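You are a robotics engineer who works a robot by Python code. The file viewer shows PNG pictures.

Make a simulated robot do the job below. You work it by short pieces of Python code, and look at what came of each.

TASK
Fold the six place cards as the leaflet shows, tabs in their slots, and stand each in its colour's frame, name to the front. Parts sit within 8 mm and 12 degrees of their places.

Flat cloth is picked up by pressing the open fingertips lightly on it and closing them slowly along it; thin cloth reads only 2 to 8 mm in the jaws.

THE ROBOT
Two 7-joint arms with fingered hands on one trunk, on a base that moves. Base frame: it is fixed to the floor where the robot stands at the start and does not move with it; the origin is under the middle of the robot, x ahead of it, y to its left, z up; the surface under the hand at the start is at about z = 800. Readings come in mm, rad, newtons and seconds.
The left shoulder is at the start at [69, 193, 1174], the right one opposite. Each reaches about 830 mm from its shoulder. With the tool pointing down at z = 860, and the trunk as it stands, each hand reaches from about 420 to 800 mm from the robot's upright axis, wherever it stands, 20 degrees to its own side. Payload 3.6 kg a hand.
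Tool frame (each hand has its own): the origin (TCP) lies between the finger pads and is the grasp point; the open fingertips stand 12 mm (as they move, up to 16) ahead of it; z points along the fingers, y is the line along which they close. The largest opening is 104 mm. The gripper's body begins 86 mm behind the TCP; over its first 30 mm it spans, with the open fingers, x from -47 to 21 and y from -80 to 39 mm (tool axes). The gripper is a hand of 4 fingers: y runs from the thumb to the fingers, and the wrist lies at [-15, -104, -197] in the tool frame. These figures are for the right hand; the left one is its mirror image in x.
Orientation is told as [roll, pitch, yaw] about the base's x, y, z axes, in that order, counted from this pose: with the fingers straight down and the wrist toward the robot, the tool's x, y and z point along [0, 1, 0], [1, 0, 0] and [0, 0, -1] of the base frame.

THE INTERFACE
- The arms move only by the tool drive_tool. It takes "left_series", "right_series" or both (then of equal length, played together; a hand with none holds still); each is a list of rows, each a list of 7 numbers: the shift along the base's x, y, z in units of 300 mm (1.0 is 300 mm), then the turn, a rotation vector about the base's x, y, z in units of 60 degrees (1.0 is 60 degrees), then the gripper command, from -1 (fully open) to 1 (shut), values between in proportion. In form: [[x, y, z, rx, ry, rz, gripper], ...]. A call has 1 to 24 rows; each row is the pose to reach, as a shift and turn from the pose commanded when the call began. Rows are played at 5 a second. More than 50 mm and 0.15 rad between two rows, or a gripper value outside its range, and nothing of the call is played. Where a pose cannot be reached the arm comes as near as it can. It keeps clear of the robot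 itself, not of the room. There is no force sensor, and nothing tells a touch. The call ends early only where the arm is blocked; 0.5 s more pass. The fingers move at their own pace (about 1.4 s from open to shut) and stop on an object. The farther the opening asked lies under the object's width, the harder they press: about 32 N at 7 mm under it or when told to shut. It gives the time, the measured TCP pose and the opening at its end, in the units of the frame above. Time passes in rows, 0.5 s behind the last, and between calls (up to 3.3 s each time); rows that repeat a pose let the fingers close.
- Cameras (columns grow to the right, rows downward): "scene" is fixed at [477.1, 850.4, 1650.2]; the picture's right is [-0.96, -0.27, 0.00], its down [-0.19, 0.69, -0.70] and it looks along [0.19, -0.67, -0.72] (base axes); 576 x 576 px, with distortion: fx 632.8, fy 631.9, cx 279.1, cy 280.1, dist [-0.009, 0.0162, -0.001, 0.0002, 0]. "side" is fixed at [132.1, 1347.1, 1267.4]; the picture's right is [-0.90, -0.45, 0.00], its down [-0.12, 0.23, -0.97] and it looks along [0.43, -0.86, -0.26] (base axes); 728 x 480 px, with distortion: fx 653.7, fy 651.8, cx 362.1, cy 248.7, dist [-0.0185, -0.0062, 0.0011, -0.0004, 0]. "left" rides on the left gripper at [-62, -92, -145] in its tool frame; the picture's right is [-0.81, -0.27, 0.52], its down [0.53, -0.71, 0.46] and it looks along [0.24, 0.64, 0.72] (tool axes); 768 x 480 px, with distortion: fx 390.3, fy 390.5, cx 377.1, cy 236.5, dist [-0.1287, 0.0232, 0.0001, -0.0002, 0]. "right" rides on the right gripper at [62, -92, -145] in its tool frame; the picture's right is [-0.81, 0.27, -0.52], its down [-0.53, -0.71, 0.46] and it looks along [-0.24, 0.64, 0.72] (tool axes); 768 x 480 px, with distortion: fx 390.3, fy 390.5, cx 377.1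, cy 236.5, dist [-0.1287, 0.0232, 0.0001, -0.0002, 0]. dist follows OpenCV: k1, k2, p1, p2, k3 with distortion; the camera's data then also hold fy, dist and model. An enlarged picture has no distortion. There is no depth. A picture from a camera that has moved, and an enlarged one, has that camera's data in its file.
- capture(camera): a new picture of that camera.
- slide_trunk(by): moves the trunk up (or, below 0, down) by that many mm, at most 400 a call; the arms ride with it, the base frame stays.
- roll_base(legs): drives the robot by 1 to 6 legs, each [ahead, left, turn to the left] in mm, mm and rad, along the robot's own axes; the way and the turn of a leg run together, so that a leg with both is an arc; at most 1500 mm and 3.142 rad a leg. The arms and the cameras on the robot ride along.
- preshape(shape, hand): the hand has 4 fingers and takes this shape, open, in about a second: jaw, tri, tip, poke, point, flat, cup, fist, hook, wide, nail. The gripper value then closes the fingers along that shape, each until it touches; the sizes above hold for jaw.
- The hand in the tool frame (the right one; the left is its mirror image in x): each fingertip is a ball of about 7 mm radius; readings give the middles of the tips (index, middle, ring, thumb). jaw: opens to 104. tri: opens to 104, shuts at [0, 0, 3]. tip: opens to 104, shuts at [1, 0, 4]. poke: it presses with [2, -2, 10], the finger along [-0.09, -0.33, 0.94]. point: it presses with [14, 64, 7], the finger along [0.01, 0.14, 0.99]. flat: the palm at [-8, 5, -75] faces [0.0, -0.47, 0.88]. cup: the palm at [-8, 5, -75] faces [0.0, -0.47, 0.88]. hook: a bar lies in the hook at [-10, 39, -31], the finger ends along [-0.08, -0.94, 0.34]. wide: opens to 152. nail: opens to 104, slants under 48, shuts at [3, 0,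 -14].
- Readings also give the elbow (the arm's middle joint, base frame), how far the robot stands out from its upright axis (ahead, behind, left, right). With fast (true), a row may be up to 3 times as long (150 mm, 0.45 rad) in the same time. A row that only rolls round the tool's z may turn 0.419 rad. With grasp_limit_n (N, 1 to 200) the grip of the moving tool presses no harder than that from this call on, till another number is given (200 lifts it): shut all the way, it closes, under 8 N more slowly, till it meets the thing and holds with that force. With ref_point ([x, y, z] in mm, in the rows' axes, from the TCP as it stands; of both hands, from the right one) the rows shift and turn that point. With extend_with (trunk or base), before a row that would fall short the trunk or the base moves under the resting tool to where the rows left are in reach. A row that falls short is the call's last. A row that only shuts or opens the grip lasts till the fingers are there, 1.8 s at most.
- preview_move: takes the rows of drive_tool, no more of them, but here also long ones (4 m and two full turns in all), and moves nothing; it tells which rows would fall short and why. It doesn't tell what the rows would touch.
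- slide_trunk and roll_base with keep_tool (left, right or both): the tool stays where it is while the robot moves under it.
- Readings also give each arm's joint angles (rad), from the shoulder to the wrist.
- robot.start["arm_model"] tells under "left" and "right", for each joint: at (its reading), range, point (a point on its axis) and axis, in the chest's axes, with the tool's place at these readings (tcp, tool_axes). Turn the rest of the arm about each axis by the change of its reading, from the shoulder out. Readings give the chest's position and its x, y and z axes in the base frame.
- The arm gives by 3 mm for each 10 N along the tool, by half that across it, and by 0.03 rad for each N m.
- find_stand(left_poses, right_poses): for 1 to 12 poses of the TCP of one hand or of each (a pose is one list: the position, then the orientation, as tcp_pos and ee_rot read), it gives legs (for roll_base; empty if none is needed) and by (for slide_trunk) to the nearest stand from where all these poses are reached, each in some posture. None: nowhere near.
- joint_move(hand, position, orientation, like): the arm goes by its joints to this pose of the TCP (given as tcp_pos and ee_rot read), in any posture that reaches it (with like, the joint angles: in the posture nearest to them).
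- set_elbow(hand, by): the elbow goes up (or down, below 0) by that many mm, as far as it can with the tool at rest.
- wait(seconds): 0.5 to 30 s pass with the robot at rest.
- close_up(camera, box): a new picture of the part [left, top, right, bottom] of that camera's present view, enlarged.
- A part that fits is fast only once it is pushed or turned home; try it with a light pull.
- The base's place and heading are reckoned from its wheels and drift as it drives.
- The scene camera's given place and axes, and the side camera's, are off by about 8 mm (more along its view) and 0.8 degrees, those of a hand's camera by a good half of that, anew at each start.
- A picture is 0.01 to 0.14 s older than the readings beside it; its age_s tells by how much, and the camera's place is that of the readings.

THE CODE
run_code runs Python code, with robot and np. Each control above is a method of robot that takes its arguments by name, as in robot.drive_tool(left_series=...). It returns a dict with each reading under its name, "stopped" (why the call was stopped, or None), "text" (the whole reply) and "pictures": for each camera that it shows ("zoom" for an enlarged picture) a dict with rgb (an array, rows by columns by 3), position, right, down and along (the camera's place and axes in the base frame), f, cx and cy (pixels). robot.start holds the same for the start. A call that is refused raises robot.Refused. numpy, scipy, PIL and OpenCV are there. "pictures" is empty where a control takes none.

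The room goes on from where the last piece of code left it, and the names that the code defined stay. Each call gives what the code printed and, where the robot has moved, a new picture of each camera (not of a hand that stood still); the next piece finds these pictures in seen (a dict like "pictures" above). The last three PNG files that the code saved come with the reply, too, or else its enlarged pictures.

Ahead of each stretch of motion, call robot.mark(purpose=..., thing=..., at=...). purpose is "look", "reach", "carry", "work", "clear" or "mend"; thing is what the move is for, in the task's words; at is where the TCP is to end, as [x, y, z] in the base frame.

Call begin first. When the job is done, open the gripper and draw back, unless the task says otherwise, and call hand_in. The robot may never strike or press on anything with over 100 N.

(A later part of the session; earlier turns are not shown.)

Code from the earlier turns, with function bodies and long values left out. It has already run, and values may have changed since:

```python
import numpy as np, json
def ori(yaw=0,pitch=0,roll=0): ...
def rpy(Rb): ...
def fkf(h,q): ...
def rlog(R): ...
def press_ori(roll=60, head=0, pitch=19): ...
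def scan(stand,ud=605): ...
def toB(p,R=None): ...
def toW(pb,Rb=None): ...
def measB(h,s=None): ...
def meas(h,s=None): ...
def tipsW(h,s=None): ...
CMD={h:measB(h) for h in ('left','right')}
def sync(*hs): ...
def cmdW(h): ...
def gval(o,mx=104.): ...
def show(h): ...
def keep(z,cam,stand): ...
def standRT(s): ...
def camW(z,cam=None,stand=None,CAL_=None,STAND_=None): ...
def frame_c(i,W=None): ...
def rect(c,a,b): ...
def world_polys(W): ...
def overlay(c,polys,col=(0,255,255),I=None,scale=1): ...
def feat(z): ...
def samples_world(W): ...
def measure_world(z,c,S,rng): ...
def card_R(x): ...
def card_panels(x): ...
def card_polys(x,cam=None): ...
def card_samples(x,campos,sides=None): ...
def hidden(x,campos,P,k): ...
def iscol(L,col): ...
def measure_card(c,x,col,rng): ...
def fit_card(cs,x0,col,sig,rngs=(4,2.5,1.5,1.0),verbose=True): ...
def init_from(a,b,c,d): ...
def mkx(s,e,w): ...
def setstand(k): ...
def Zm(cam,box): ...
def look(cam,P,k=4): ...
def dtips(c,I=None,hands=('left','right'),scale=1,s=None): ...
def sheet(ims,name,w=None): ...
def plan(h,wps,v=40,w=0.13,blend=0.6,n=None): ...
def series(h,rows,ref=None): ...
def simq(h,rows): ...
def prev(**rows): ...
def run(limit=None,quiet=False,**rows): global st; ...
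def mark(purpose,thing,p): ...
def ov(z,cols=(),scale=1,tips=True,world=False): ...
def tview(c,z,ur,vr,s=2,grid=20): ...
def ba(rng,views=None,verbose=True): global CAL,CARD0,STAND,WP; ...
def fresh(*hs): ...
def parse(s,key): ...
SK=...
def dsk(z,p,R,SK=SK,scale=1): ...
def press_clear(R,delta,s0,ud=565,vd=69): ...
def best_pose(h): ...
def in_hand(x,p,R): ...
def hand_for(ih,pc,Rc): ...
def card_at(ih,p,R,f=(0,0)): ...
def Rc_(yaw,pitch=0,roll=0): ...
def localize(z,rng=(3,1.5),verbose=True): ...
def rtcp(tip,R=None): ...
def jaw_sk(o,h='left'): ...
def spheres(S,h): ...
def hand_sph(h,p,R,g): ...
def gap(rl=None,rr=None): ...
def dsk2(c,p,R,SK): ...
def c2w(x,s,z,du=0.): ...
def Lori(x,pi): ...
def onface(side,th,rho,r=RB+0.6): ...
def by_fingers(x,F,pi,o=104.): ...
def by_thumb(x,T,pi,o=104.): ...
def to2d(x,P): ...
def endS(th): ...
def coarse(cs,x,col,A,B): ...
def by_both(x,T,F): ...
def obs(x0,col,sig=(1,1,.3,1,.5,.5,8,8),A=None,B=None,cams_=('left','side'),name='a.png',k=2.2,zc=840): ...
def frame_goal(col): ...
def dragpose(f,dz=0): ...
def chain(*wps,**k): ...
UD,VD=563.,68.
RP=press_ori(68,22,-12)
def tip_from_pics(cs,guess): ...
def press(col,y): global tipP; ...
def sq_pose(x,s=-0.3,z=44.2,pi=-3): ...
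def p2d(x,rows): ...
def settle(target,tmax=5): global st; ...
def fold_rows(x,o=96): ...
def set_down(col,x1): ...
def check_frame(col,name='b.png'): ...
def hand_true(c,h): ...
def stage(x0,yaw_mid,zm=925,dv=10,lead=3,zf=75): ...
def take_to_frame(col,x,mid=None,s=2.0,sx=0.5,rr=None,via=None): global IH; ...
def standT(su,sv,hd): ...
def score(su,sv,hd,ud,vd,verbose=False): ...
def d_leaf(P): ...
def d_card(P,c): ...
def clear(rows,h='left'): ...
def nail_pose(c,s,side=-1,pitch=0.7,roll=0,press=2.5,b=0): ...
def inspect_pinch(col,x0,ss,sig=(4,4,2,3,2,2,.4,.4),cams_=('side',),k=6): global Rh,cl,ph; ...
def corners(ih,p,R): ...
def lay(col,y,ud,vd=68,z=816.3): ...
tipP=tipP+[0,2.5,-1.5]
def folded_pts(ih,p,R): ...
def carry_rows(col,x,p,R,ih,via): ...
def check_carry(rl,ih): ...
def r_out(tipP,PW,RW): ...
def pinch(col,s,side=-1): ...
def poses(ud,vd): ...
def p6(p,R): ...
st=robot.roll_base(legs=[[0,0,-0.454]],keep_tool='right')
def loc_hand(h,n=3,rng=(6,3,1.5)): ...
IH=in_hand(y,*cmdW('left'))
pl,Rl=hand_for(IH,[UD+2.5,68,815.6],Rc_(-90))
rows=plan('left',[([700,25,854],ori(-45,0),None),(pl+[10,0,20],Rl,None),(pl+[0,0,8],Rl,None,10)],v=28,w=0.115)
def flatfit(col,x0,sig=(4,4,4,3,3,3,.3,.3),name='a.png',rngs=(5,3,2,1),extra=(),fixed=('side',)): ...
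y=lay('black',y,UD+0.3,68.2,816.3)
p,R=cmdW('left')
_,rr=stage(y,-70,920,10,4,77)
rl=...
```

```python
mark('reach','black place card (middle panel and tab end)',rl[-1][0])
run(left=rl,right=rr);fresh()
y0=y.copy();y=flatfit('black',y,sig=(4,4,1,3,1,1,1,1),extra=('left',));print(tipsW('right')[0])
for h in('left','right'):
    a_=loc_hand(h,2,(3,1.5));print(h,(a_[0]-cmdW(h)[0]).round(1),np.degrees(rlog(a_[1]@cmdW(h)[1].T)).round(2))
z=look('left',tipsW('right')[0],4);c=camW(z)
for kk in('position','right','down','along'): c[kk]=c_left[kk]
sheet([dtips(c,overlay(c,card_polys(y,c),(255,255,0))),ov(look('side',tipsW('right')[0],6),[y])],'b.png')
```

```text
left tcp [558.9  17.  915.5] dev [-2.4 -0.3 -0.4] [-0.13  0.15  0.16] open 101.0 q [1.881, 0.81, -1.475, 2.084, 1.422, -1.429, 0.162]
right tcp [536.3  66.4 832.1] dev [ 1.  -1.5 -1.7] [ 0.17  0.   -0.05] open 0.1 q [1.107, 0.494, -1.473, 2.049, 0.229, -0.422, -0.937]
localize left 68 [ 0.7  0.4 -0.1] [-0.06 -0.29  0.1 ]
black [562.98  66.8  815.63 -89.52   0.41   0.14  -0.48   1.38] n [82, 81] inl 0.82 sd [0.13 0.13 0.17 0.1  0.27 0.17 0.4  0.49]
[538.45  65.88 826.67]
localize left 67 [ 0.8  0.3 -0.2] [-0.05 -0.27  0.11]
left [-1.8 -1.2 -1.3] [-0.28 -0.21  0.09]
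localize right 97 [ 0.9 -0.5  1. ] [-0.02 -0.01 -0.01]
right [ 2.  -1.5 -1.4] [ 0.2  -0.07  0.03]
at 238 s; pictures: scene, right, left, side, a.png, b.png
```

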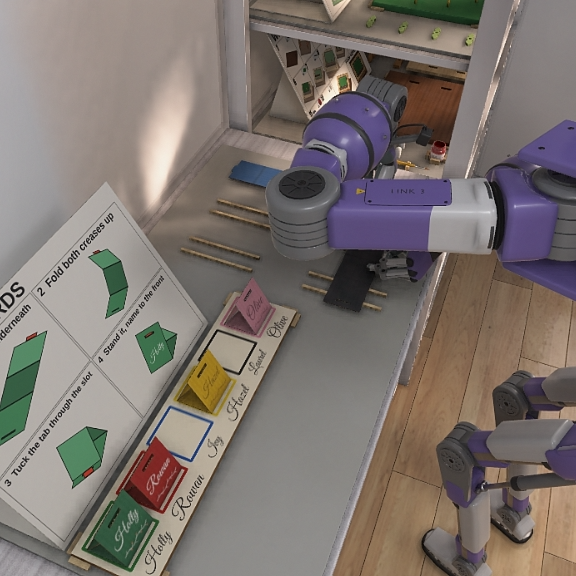

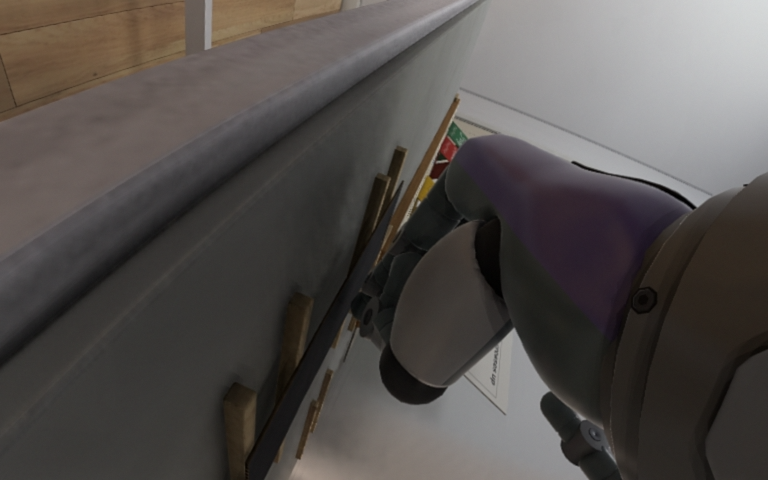

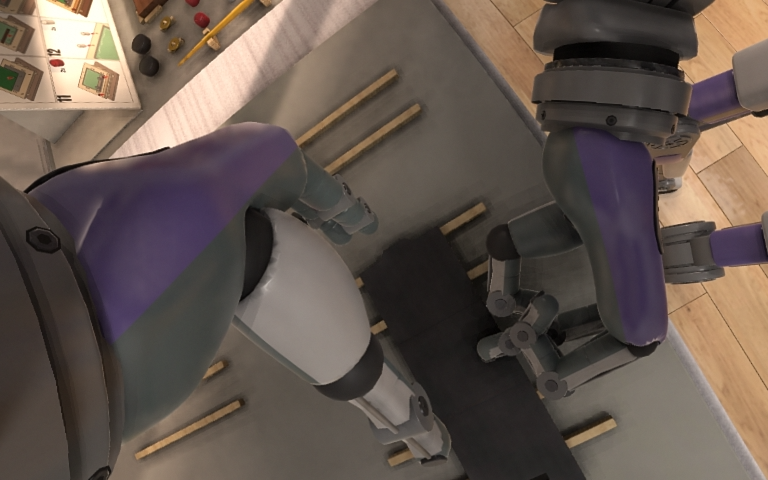

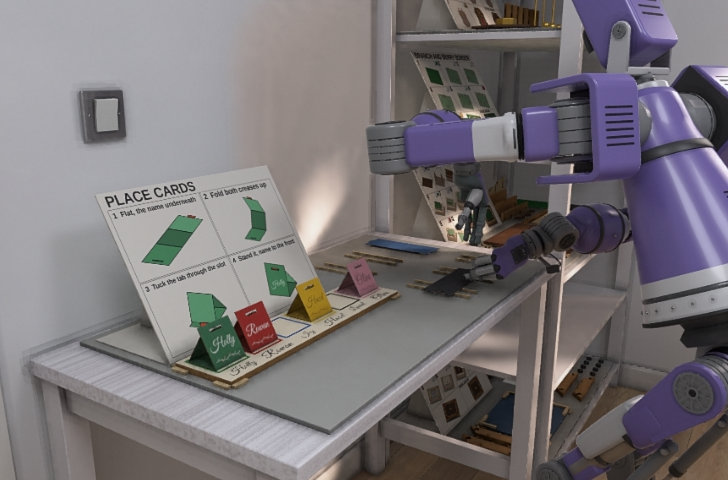

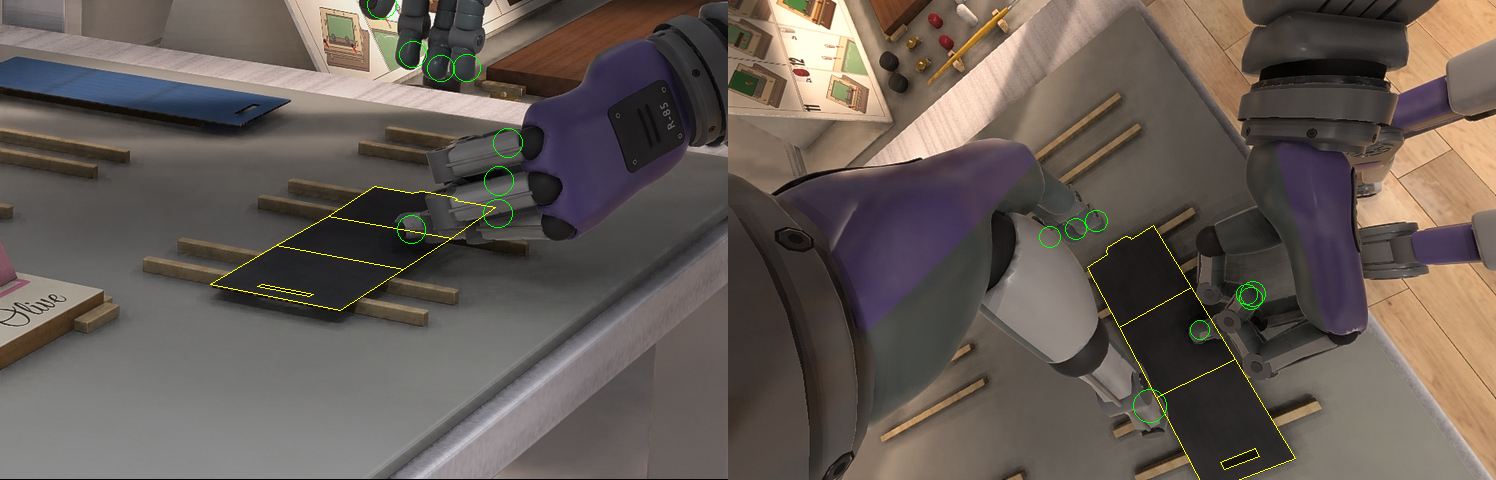

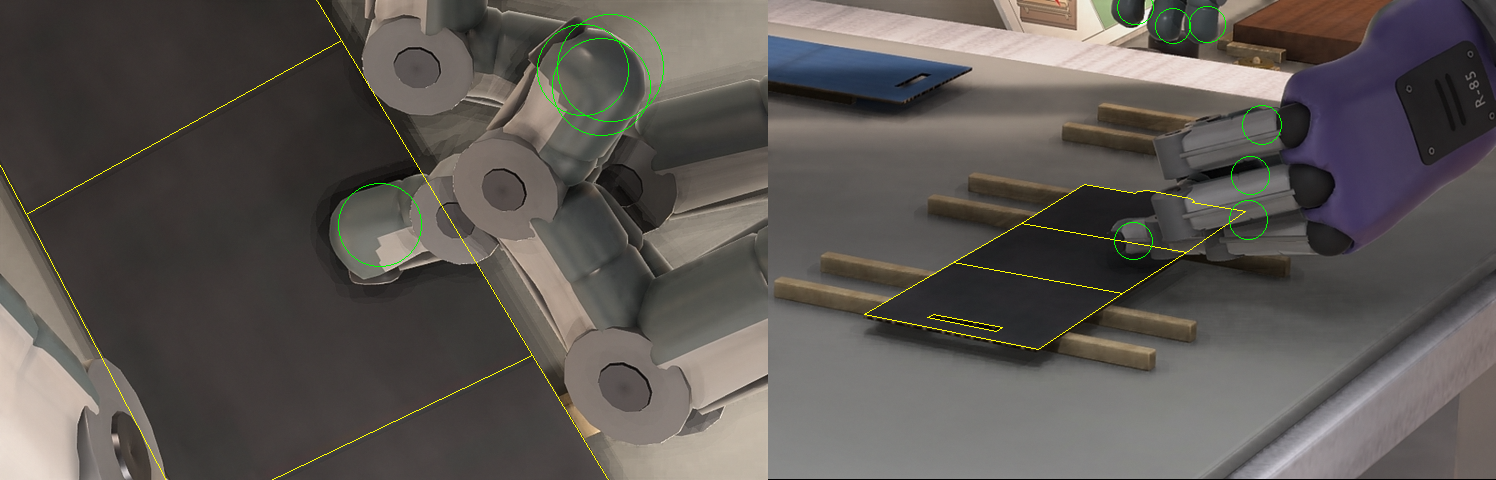

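```python
p,R=cmdW('right');CMD['right']=toB(p+[0.7,0,-2.4],R)
def press(col,y,z=811.8,dv=3.0):
    global tipP
    tipP=np.array([y[0]-34+7,y[1]+dv,z])
    mark('work',col+' place card (fold both creases up)',rtcp(tipP))
    run(right=plan('right',[(rtcp([tipP[0],tipP[1],824]),RP,None,5),(rtcp(tipP),RP,None,2.5)]));fresh();print(tipsW('right')[0],st['right_fingertips'][0])
    x,zs,cs=obs(np.r_[y[:2],808.7,y[3],0,0,40,27],col,sig=(2,3,1,2,2,1,10,10),A=range(15,56,4),B=range(19,40,4),k=1.4,zc=825)
    print('knuckles u',[(meas('right')[0]+meas('right')[1]@np.array(SK[k]))[0].round(1) for k in('rpip','rdip','tip')],'card edge',round(x[0]-34,1))
    return x
x=press('black',y)
rl=fold_rows(x);print(len(rl),gap(rl),simq('left',rl),min(c[1] for c in clear(rl)))
```

```text
right tcp [534.1  67.9 821. ] dev [-0.1 -1.1  5.6] [ 0.26 -0.45  0.16] open 0.1 q [1.079, 0.485, -1.475, 2.011, 0.204, -0.387, -0.946]
[539.01  68.37 818.27] [1.9, -1.2, 3.0]
black [563.64  63.75 807.27 -89.65   1.38   1.81  41.02  37.86] n [64, 40] inl 0.69 sd [0.13 0.42 0.36 0.14 0.65 0.26 1.04 1.21]
knuckles u [np.float64(513.9), np.float64(511.9), np.float64(514.4)] card edge 529.6
29 [73, 65, 56, 50, 49, 48, 47, 46, 45, 44, 39, 36, 33, 29, 29, 32, 35, 39, 45, 42, 38, 37, 34, 32, 31, 31, 30, 30, 30] sim left: err 0.0 margin (np.float64(0.25), 4) q [ 1.58  1.25 -1.46  2.23  1.32 -0.8  -0.15] elbow [ 517.  435. 1116.] 122
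at 240 s; pictures: scene, right, side, a.png
```

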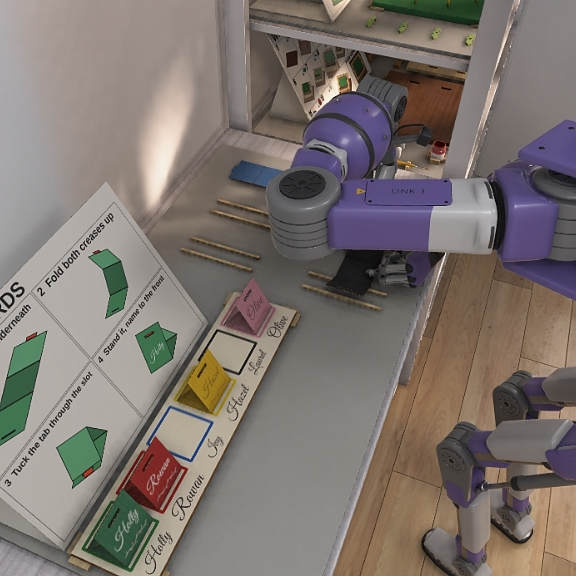

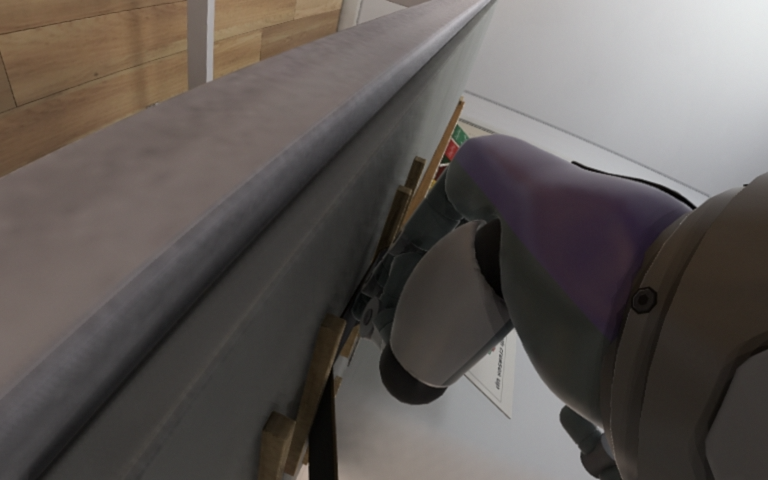

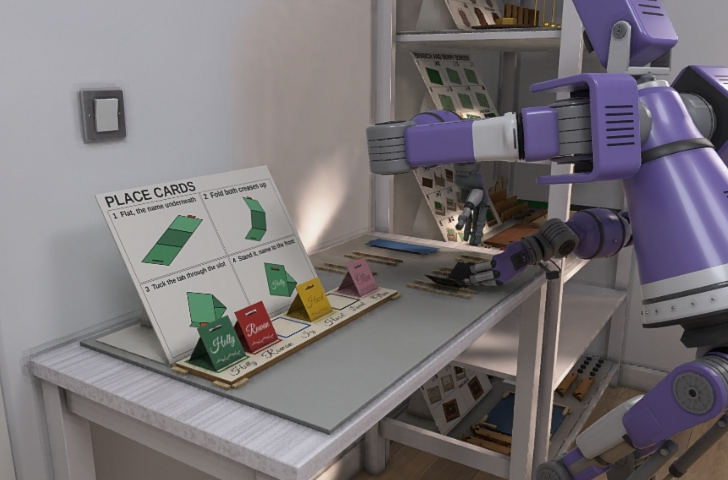

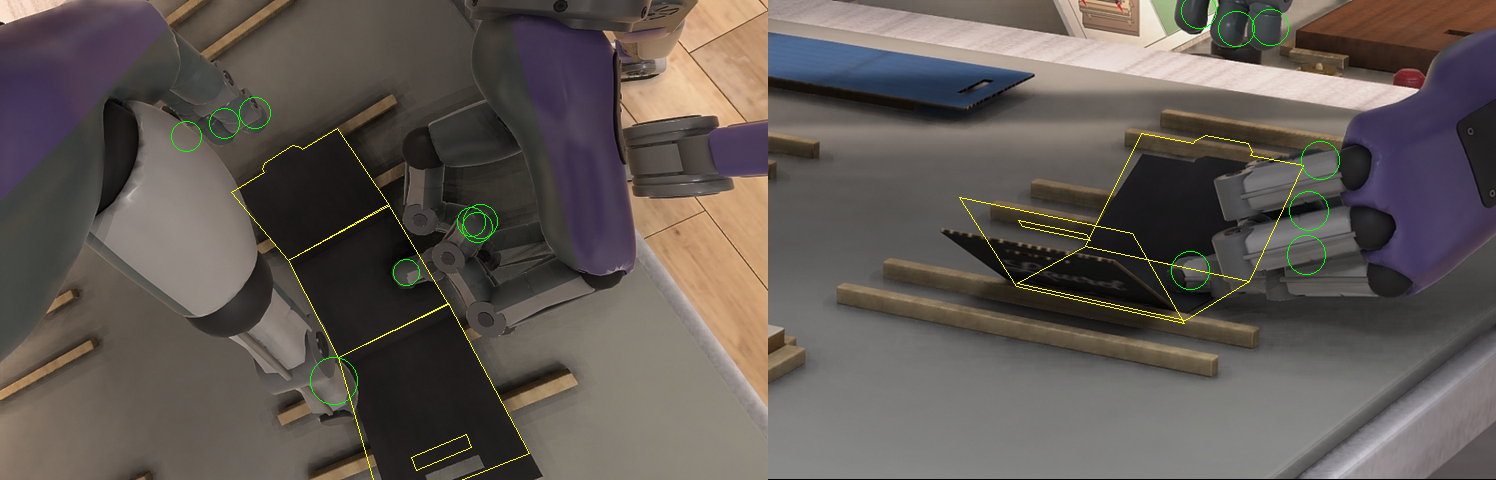

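```python
_iscol=iscol
def iscol(L,col):
    if col=='black': return (L.mean(-1)<3.98)&(np.abs(L[...,0]-L[...,2])<0.3)
    return _iscol(L,col)
x,zs,cs=obs(np.r_[y[:2],809.5,y[3],1.5,0,30,27],'black',sig=(2,2,1,2,2,1,10,10),k=1.4,zc=825)
x=fit_card(cs,x,'black',(2,2,1,2,2,1,10,10),rngs=(2,1))
sheet([dtips(c,overlay(c,card_polys(x,c),(255,255,0))) for c in cs],'a.png')
```

```text
black [563.29  67.96 809.5  -89.75   2.69   0.27  28.73  28.57] n [65, 58] inl 0.91 sd [0.09 0.14 0.18 0.08 0.42 0.15 0.6  0.79]
black [563.3   67.96 809.49 -89.75   2.73   0.28  28.68  28.64] n [65, 58] inl 0.91 sd [0.09 0.14 0.18 0.08 0.41 0.15 0.59 0.78]
at 240 s; pictures: a.png
```

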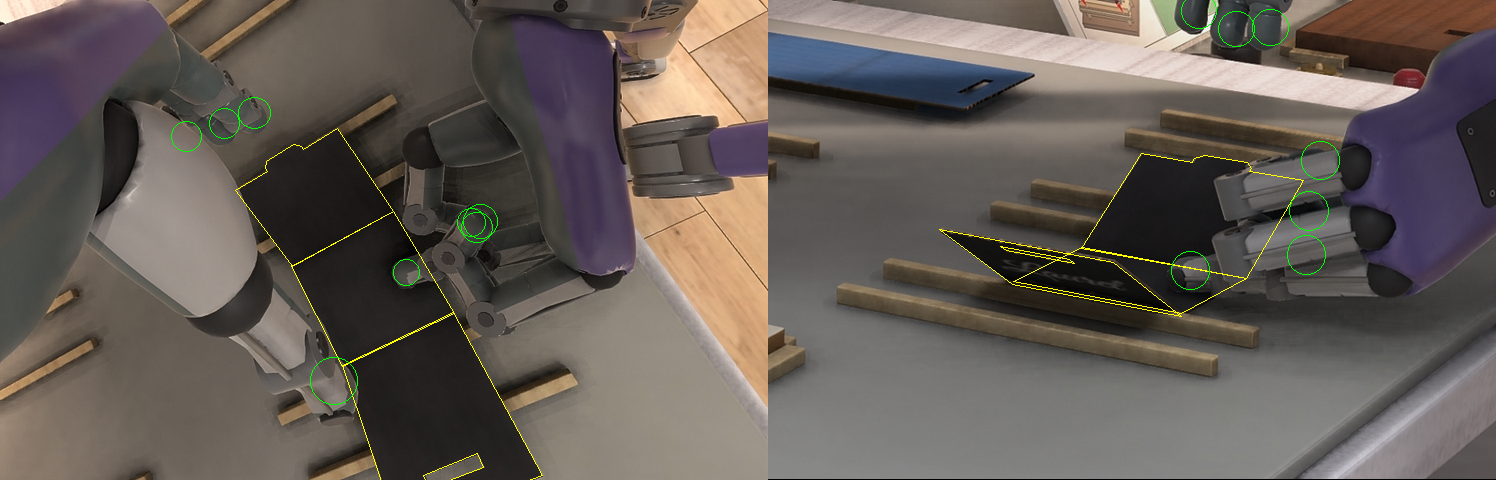

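```python
tipP=tipP+[0,2.5,-1.4]
run(right=[(rtcp(tipP+[0,-1,0.6]),RP,1.),(rtcp(tipP),RP,1.)]);fresh();print(tipsW('right')[0],st['right_fingertips'][0])
x,zs,cs=obs(np.r_[x[:2],808.7,x[3],0,0,42,26],'black',sig=(2,2,1,2,2,1,10,10),A=range(26,50,4),B=range(23,31,3),k=1.4,zc=825)
rl=fold_rows(x);print(len(rl),gap(rl));prev(left=rl)
```

```text
right tcp [535.2  70.7 818.3] dev [ 0.9 -0.9  4.3] [ 0.28 -0.56  0.16] open 0.1 q [1.073, 0.48, -1.475, 2.005, 0.199, -0.384, -0.948]
[537.95  69.52 815.42] [1.9, -1.2, 3.0]
black [563.55  68.4  808.73 -90.09   0.3    0.15  44.38  25.2 ] n [69, 56] inl 0.9 sd [0.1  0.17 0.2  0.08 0.55 0.15 0.73 1.03]
30 [76, 66, 54, 47, 44, 44, 47, 47, 46, 46, 45, 42, 37, 34, 32, 31, 32, 35, 39, 44, 44, 40, 39, 36, 33, 32, 31, 31, 30, 30]
sim left: err 0.0 margin (np.float64(0.25), 4) q [ 1.58  1.26 -1.46  2.23  1.34 -0.8  -0.17] elbow [ 515.  438. 1118.]
30 rows: every row is in reach | left fingertips at the last pose, as now bent (base frame): [[554.0, -41.0, 845.0], [570.0, -48.0, 844.0], [587.0, -51.0, 848.0], [571.0, 71.0, 853.0]]
at 241 s; pictures: scene, side, a.png
```

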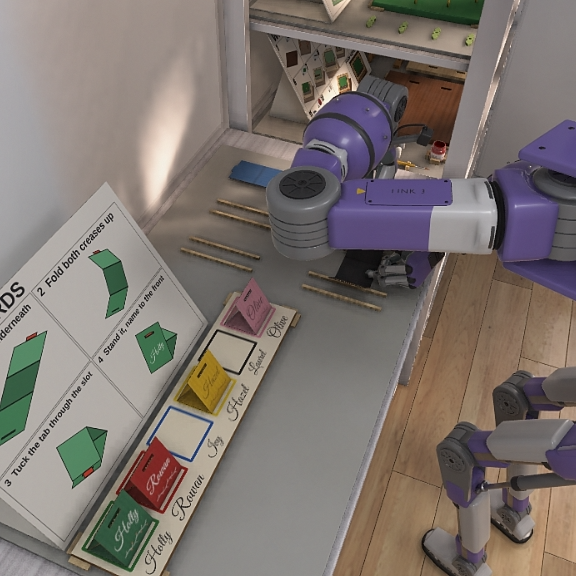

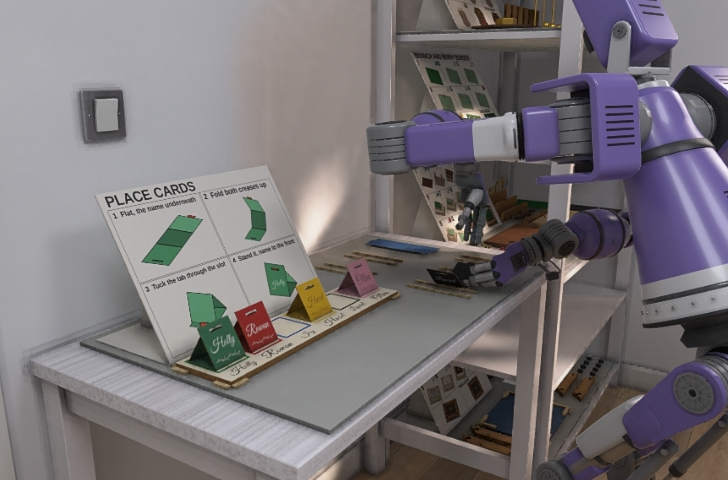

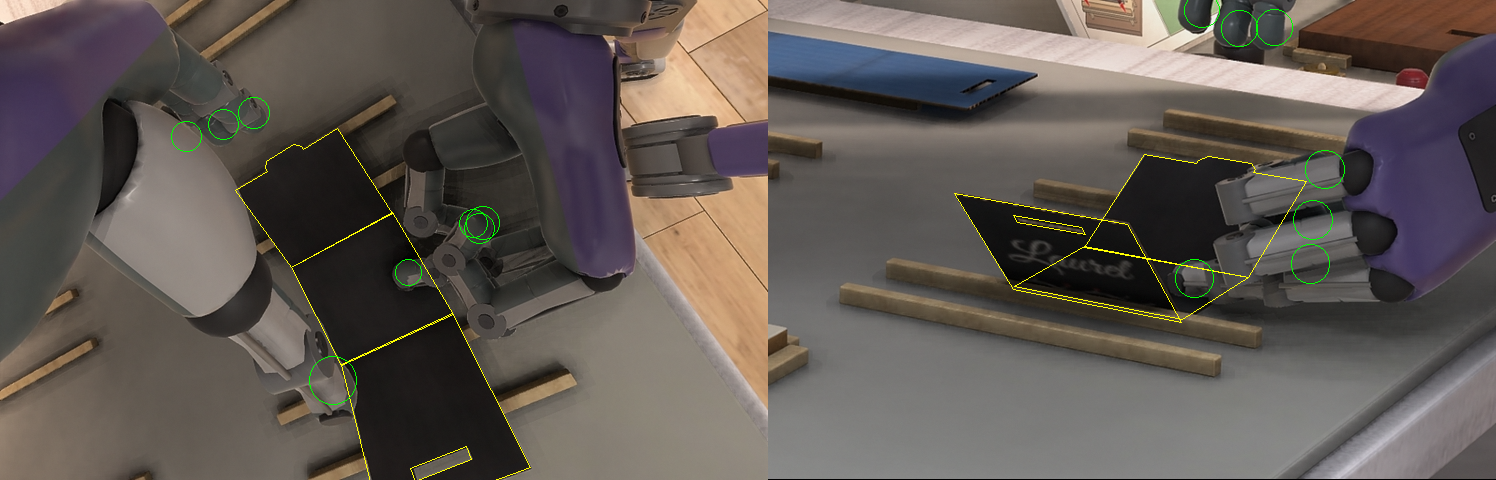

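```python
mark('work','black place card (fold both panels up)',rl[-1][0])
run(left=rl,limit=8)
run(left=[(*sq_pose(x,0.5),gval(26.5))]);print(st['time_s'],st['left_fingertips'])
if abs(st['left_opening']-26.5)>1.5: settle(26.5)
fresh()
x1,zs,cs=obs(np.r_[x[:6],112,117],'black',A=range(104,124,3),B=range(108,134,3),k=2.6,cams_=('left','side','right'))
sheet([look('left',c2w(x,0,52,-12),5),look('side',c2w(x,0,40,0),6)],'b.png')
```

```text
left tcp [558.   68.4 851.5] dev [-4.  -0.3 -1.3] [-0.02 -0.11  0.25] open 39.2 q [1.59, 1.257, -1.508, 2.227, 1.311, -0.775, -0.154]
left tcp [558.6  68.  852.5] dev [-3.5  0.  -0.3] [-0.08 -0.17  0.19] open 23.2 q [1.593, 1.255, -1.504, 2.225, 1.316, -0.778, -0.155]
250.3 [[-5.4, 18.2, 4.3], [11.2, 19.4, 4.2], [27.5, 15.5, 0.8], [0.5, -17.1, 2.3]]
t 250.8 open 23.4; [[-5.4, 18.2, 4.3], [11.2, 19.4, 4.2], [27.5, 15.5, 0.8], [0.9, -17.7, 2.2]]
black [563.49  67.29 808.54 -89.75  -1.23   2.35 103.11 110.61] n [32, 25, 11] inl 0.56 sd [0.13 0.32 0.21 0.22 0.44 0.24 0.58 0.36]
at 251 s; pictures: scene, left, side, b.png
```

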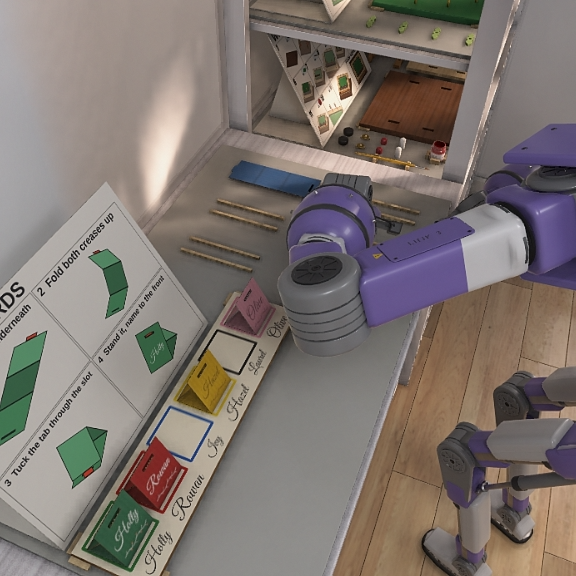

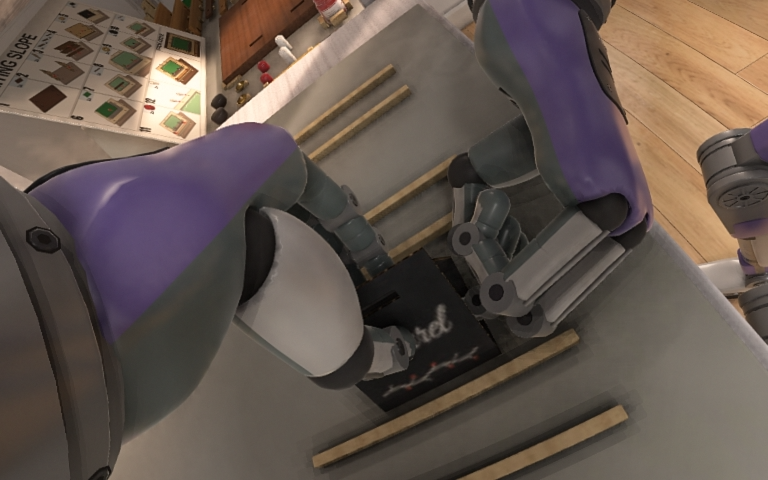

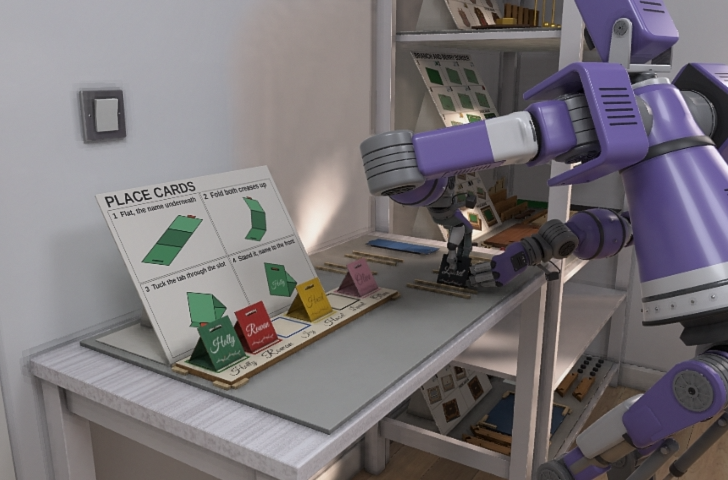

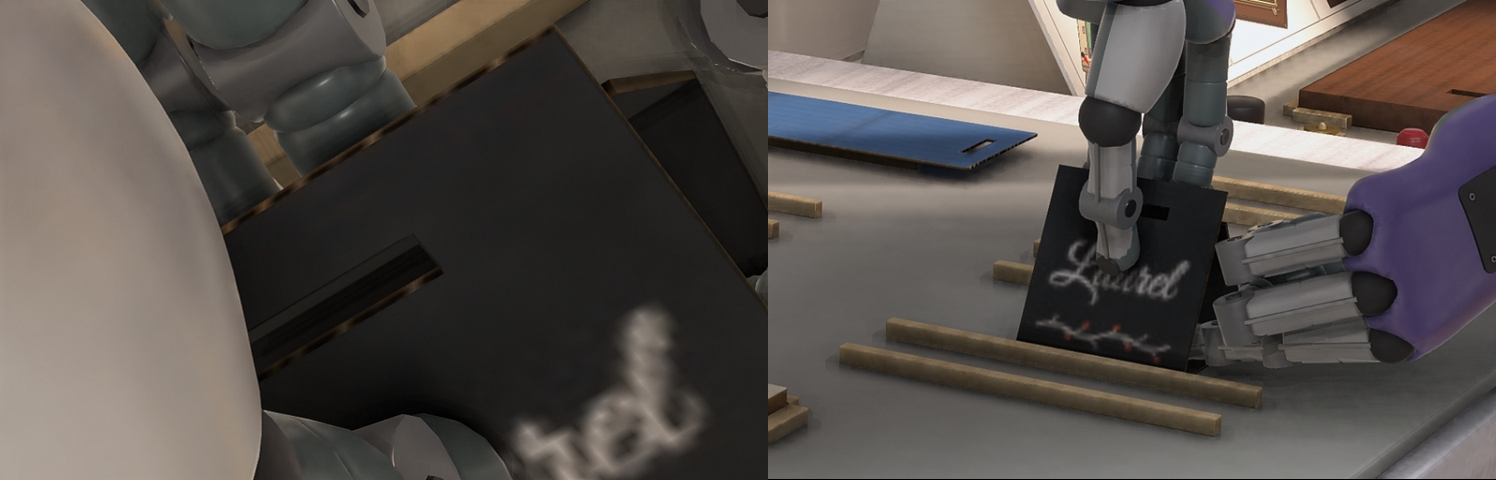

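```python
def bright(z,g=0.55,m=130):
    z=dict(z);z['rgb']=(255*np.clip(z['rgb']/m,0,1)**g).astype(np.uint8);return z
def obsK(x0,sig=(1,1,.3,.6,.4,.3,4,4),cams_=('left','side'),k=2.6,zc=840):
    xx,zs,cs=obs(x0,'black',sig=sig,cams_=cams_,k=k,zc=zc)
    sheet([overlay(bright(c),card_polys(xx,c),(255,255,0)) for c in cs],'a.png');return xx,zs,cs
x1,zs,cs=obsK(np.r_[563.5,68.1,808.6,-90,0,0,117.5,117])
ph,Rh=hand_true(cs[0],'left');print(ph,cmdW('left')[0])
sheet([bright(look('left',c2w(x,0,52,-12),6)),bright(look('left',c2w(x,8,45,-30),6))],'b.png')
```

```text
black [563.44  68.96 808.54 -89.88  -0.06   0.2  117.5  118.22] n [30, 42] inl 0.88 sd [0.11 0.3  0.22 0.18 0.34 0.15 0.44 0.3 ]
[561.53  67.03 853.38] [562.05  67.91 852.8 ]
at 251 s; pictures: a.png, b.png
```

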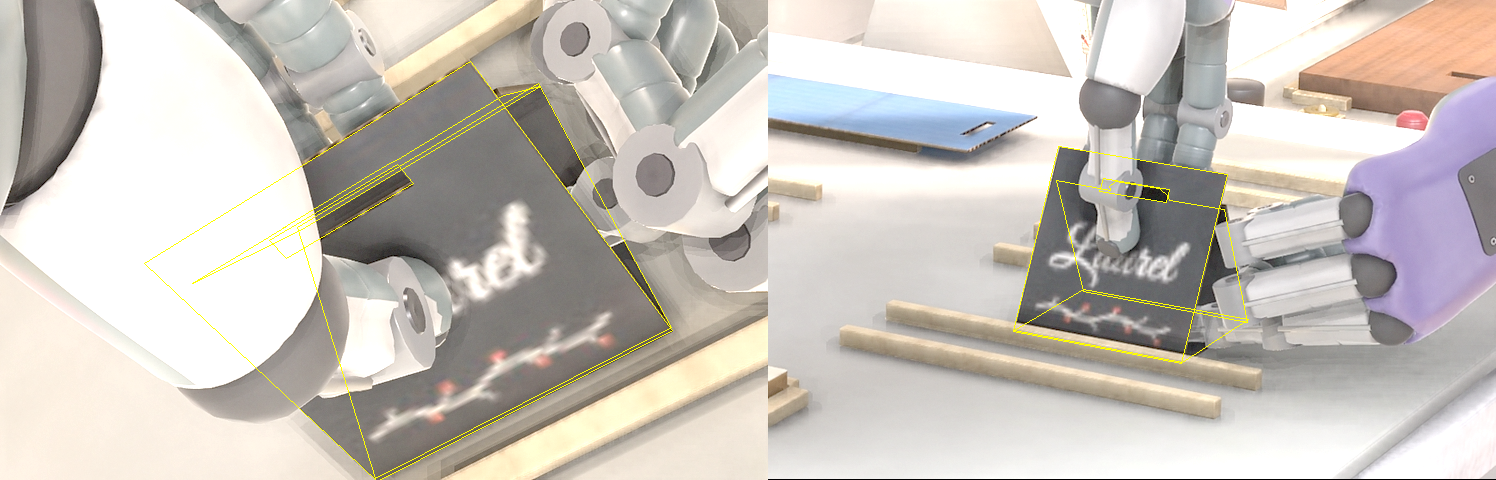

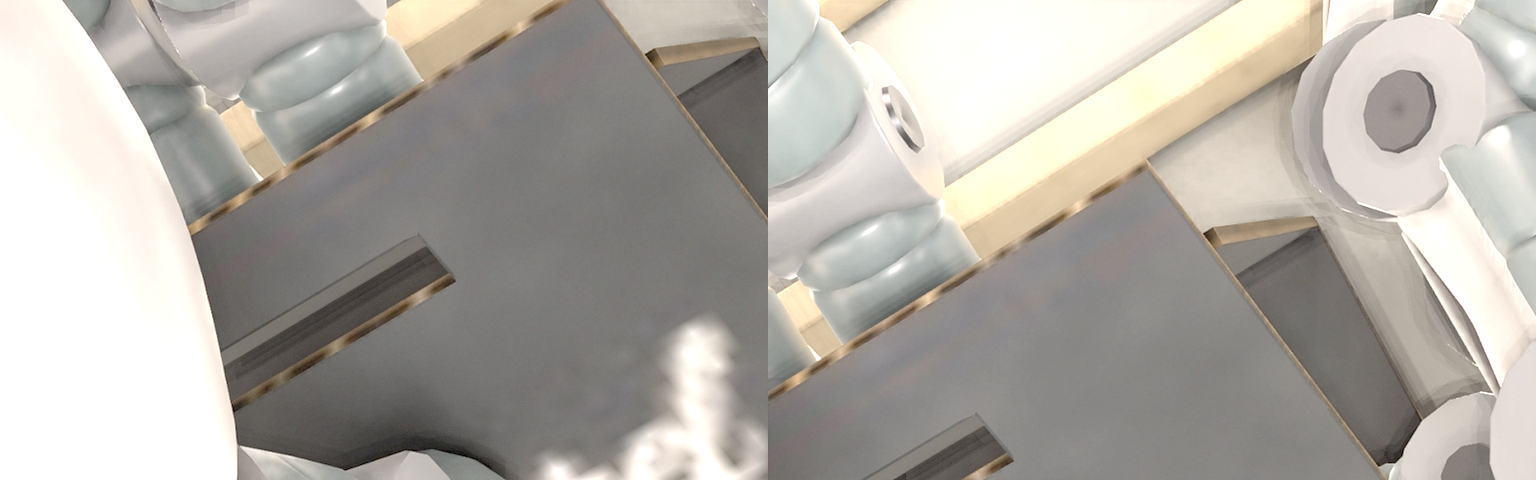

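```python
mark('work','black place card (tuck the tab through the slot)',sq_pose(x,-1.5)[0])
run(left=[(*sq_pose(x,0.2),gval(26.5)),(*sq_pose(x,-1.5),gval(26.5))]);print(st['left_opening'],st['left_fingertips']);fresh()
x1,zs,cs=obsK(np.r_[563.5,68.4,808.6,-90,0,0,112,119])
sheet([bright(look('left',c2w(x,0,52,-12),6)),bright(look('side',c2w(x,0,40,0),6))],'b.png')
```

```text
left tcp [559.9  69.6 850.7] dev [-2.2 -0.3 -2.1] [-0.02 -0.17  0.25] open 19.6 q [1.59, 1.26, -1.504, 2.225, 1.318, -0.775, -0.162]
19.6 [[-5.4, 18.2, 4.3], [10.7, 18.1, 3.9], [27.7, 16.5, 0.2], [-0.3, -18.3, 2.8]]
black [563.39  68.87 808.62 -89.89  -0.04   0.22 116.45 129.28] n [31, 46] inl 0.84 sd [0.11 0.28 0.2  0.18 0.33 0.16 0.43 0.37]
at 252 s; pictures: scene, left, side, a.png, b.png
```

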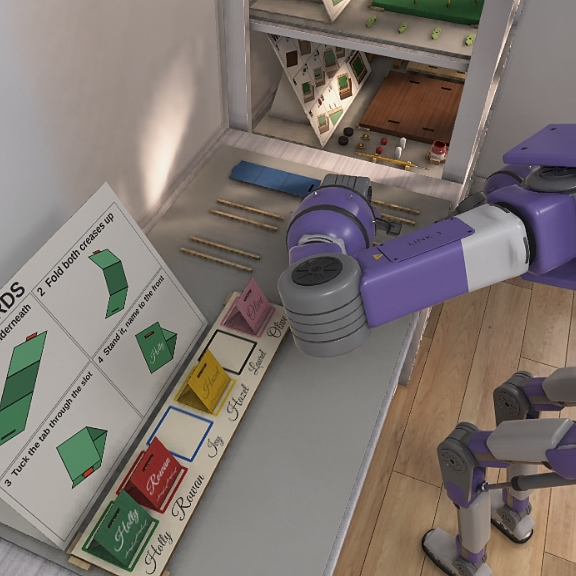

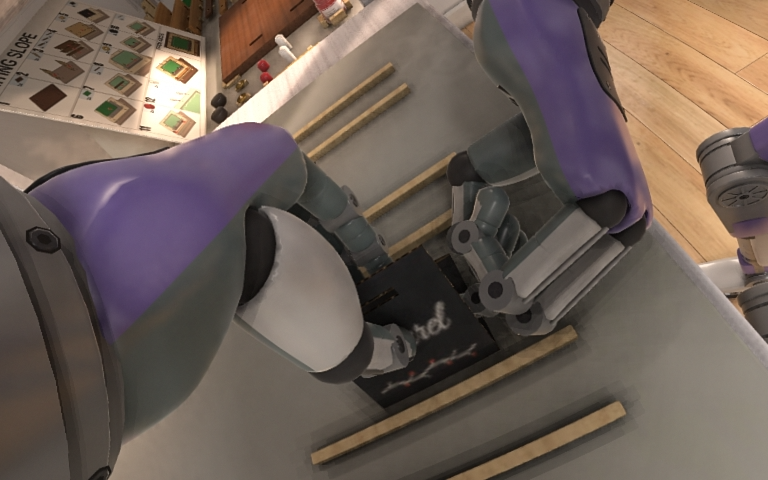

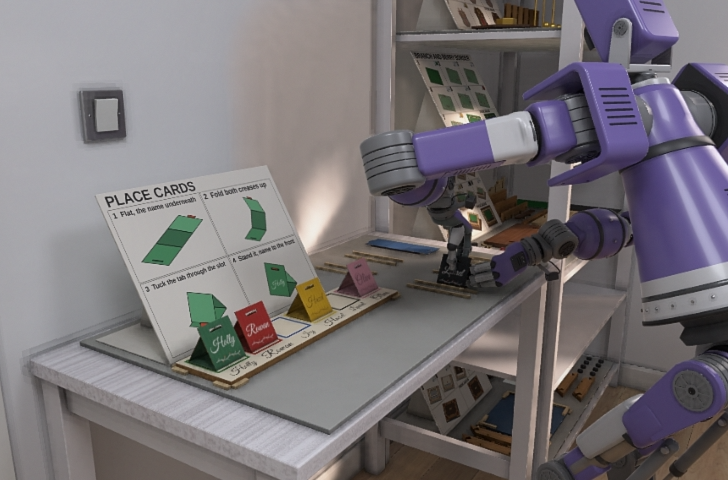

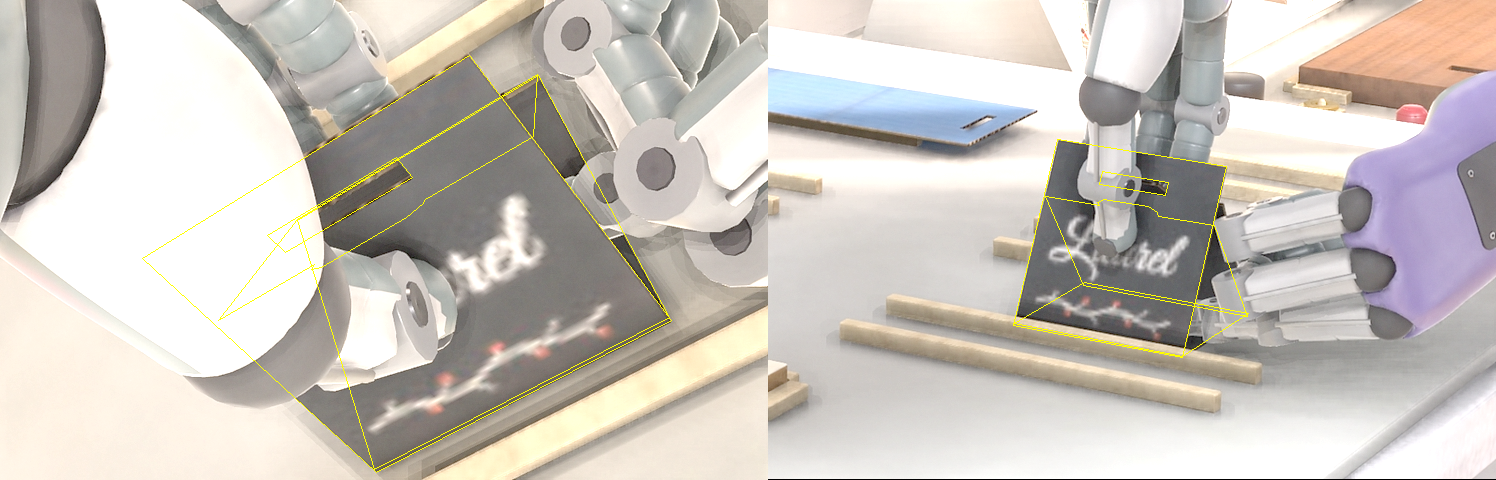

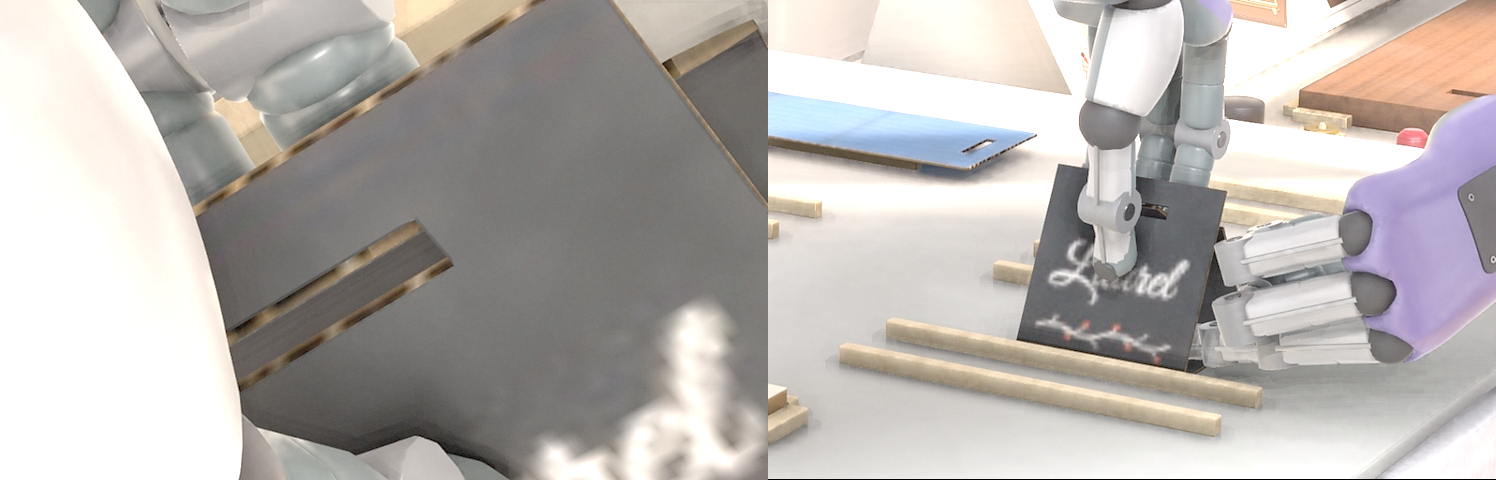

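```python
run(left=[(*sq_pose(x,s),gval(12)) for s in(-1.5,-1.4,-1.0,-0.3)]);print(st['left_opening'],st['left_fingertips']);fresh()
x1,zs,cs=obsK(np.r_[563.5,68.4,808.6,-90,0,0,119.5,121],sig=(1,1,.3,.6,.4,.3,3,1.5))
sheet([bright(look('left',c2w(x,0,52,-12),6)),bright(look('side',c2w(x,0,40,0),6))],'b.png')
```

```text
left tcp [559.9  69.6 850.5] dev [-2.2  0.9 -2.3] [-0.02 -0.17  0.19] open 19.0 q [1.588, 1.26, -1.504, 2.225, 1.316, -0.773, -0.162]
19.0 [[-5.9, 15.0, 4.4], [11.6, 16.1, 3.3], [27.7, 16.5, 0.2], [0.1, -14.9, 2.2]]
black [563.23  68.62 808.52 -89.8   -0.1    0.25 117.66 122.59] n [31, 43] inl 0.86 sd [0.12 0.28 0.21 0.17 0.34 0.16 0.44 0.37]
at 253 s; pictures: scene, side, a.png, b.png
```

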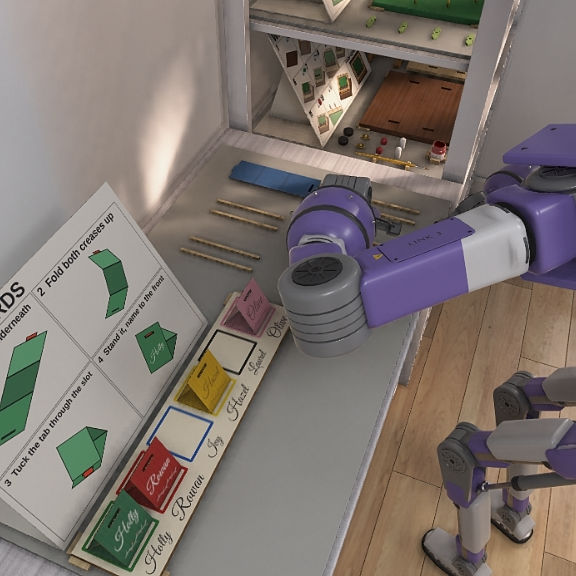

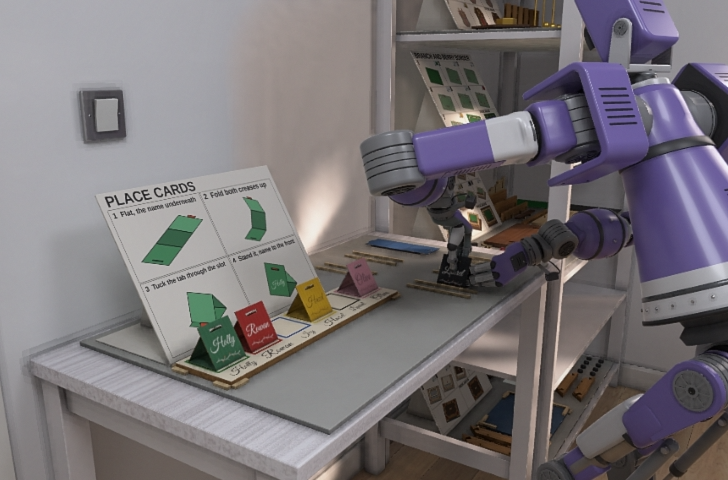

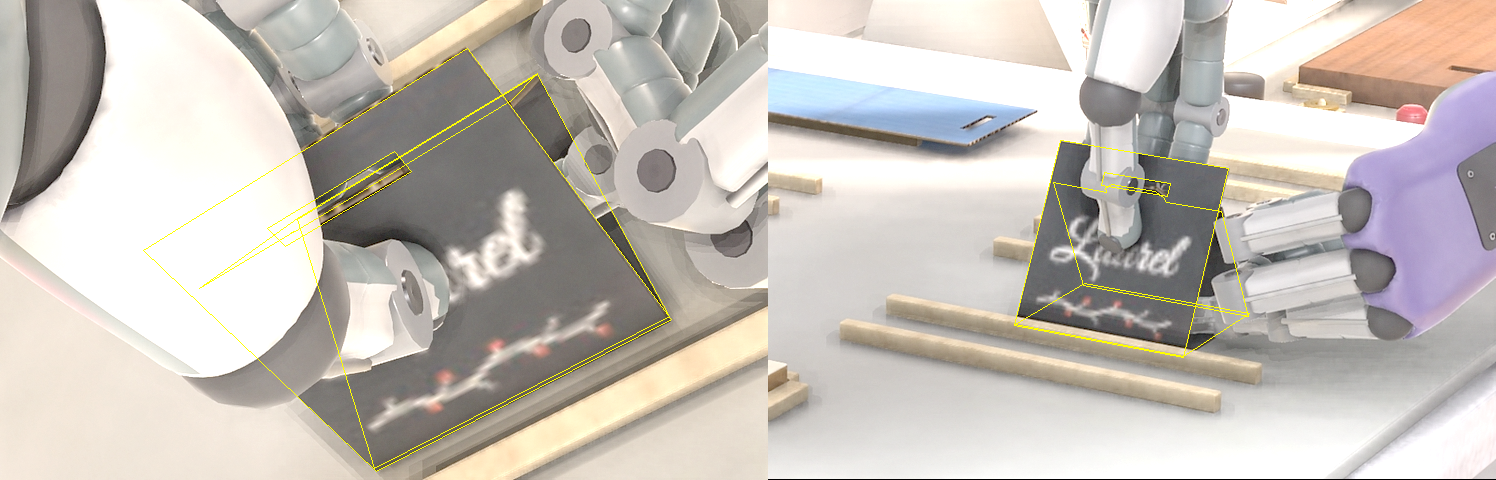

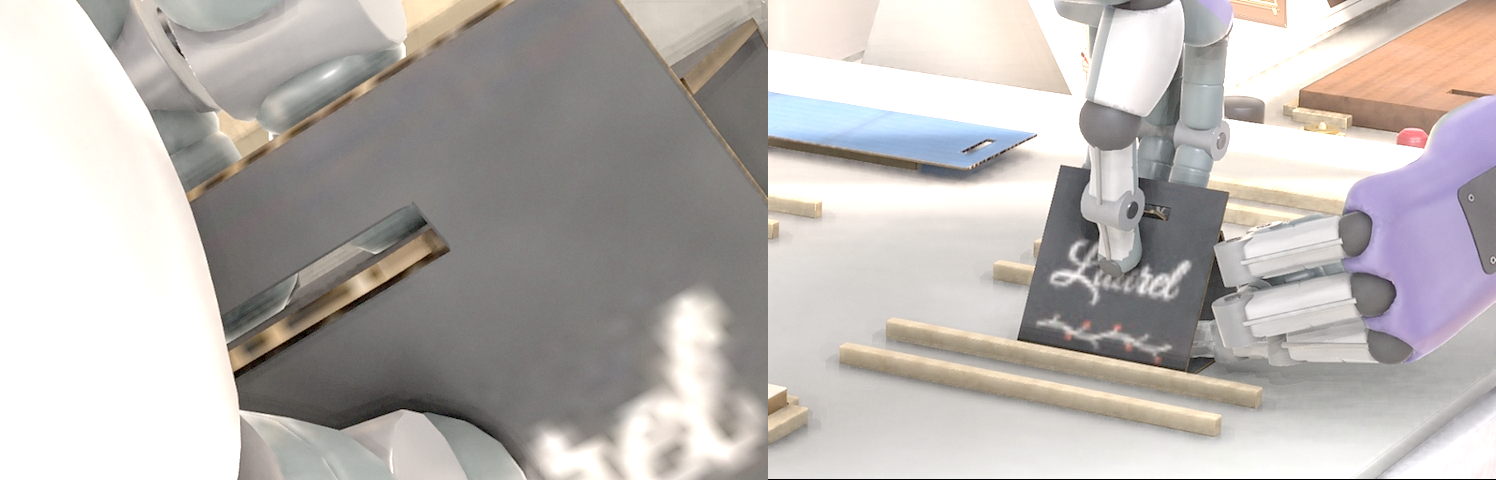

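```python
run(left=[(*sq_pose(x,s),gval(12)) for s in(0.8,1.8,2.0)]);print(st['left_opening'],st['left_fingertips']);fresh()
x1,zs,cs=obsK(np.r_[563.5,68.4,808.6,-90,0,0,119.5,121],sig=(1,1,.3,.6,.4,.3,3,1.5))
sheet([bright(look('left',c2w(x,0,52,-12),6)),bright(look('side',c2w(x,0,40,0),6))],'b.png')
xq=np.r_[x1[:2],808.6,x1[3],0,0,120,121]
p,R=cmdW('left');IH=in_hand(np.r_[xq[0]-1.5,xq[1]-1,808.6,xq[3]+1.5,2,0],p,R)
pf,Rf,rl=carry_rows('black',xq,p,R,IH,[([590,230,910],-40),([622,332,912],-3)]);print(pf);check_carry(rl,IH);prev(left=rl)
```

```text
left tcp [559.6  68.6 851.7] dev [-2.4  2.2 -1.1] [ 0.04 -0.06  0.31] open 16.1 q [1.592, 1.253, -1.504, 2.222, 1.316, -0.78, -0.157]
16.1 [[-5.6, 14.0, 5.0], [10.8, 15.0, 3.1], [27.7, 16.5, 0.2], [0.1, -15.8, 3.1]]
black [563.45  68.48 808.6  -89.86  -0.17   0.25 117.89 128.78] n [37, 46] inl 0.82 sd [0.12 0.27 0.21 0.18 0.38 0.16 0.47 0.33]
[702.14 338.61 865.01]
21 hand [57 14] card [('green', 259), ('red', 177), ('pink', 16), ('yellow', 15)] sim left: err 0.0 margin (np.float64(0.07), 4) q [ 1.63  1.78 -1.57  2.08  0.83 -0.78  1.11] elbow [ 394.  522. 1191.]
sim left: err 0.0 margin (np.float64(0.07), 4) q [ 1.63  1.78 -1.57  2.08  0.83 -0.78  1.11] elbow [ 394.  522. 1191.]
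21 rows: every row is in reach | left fingertips at the last pose, as now bent (base frame): [[746.0, 258.0, 871.0], [749.0, 275.0, 872.0], [752.0, 292.0, 874.0], [717.0, 268.0, 872.0]]
at 254 s; pictures: scene, side, a.png, b.png
```

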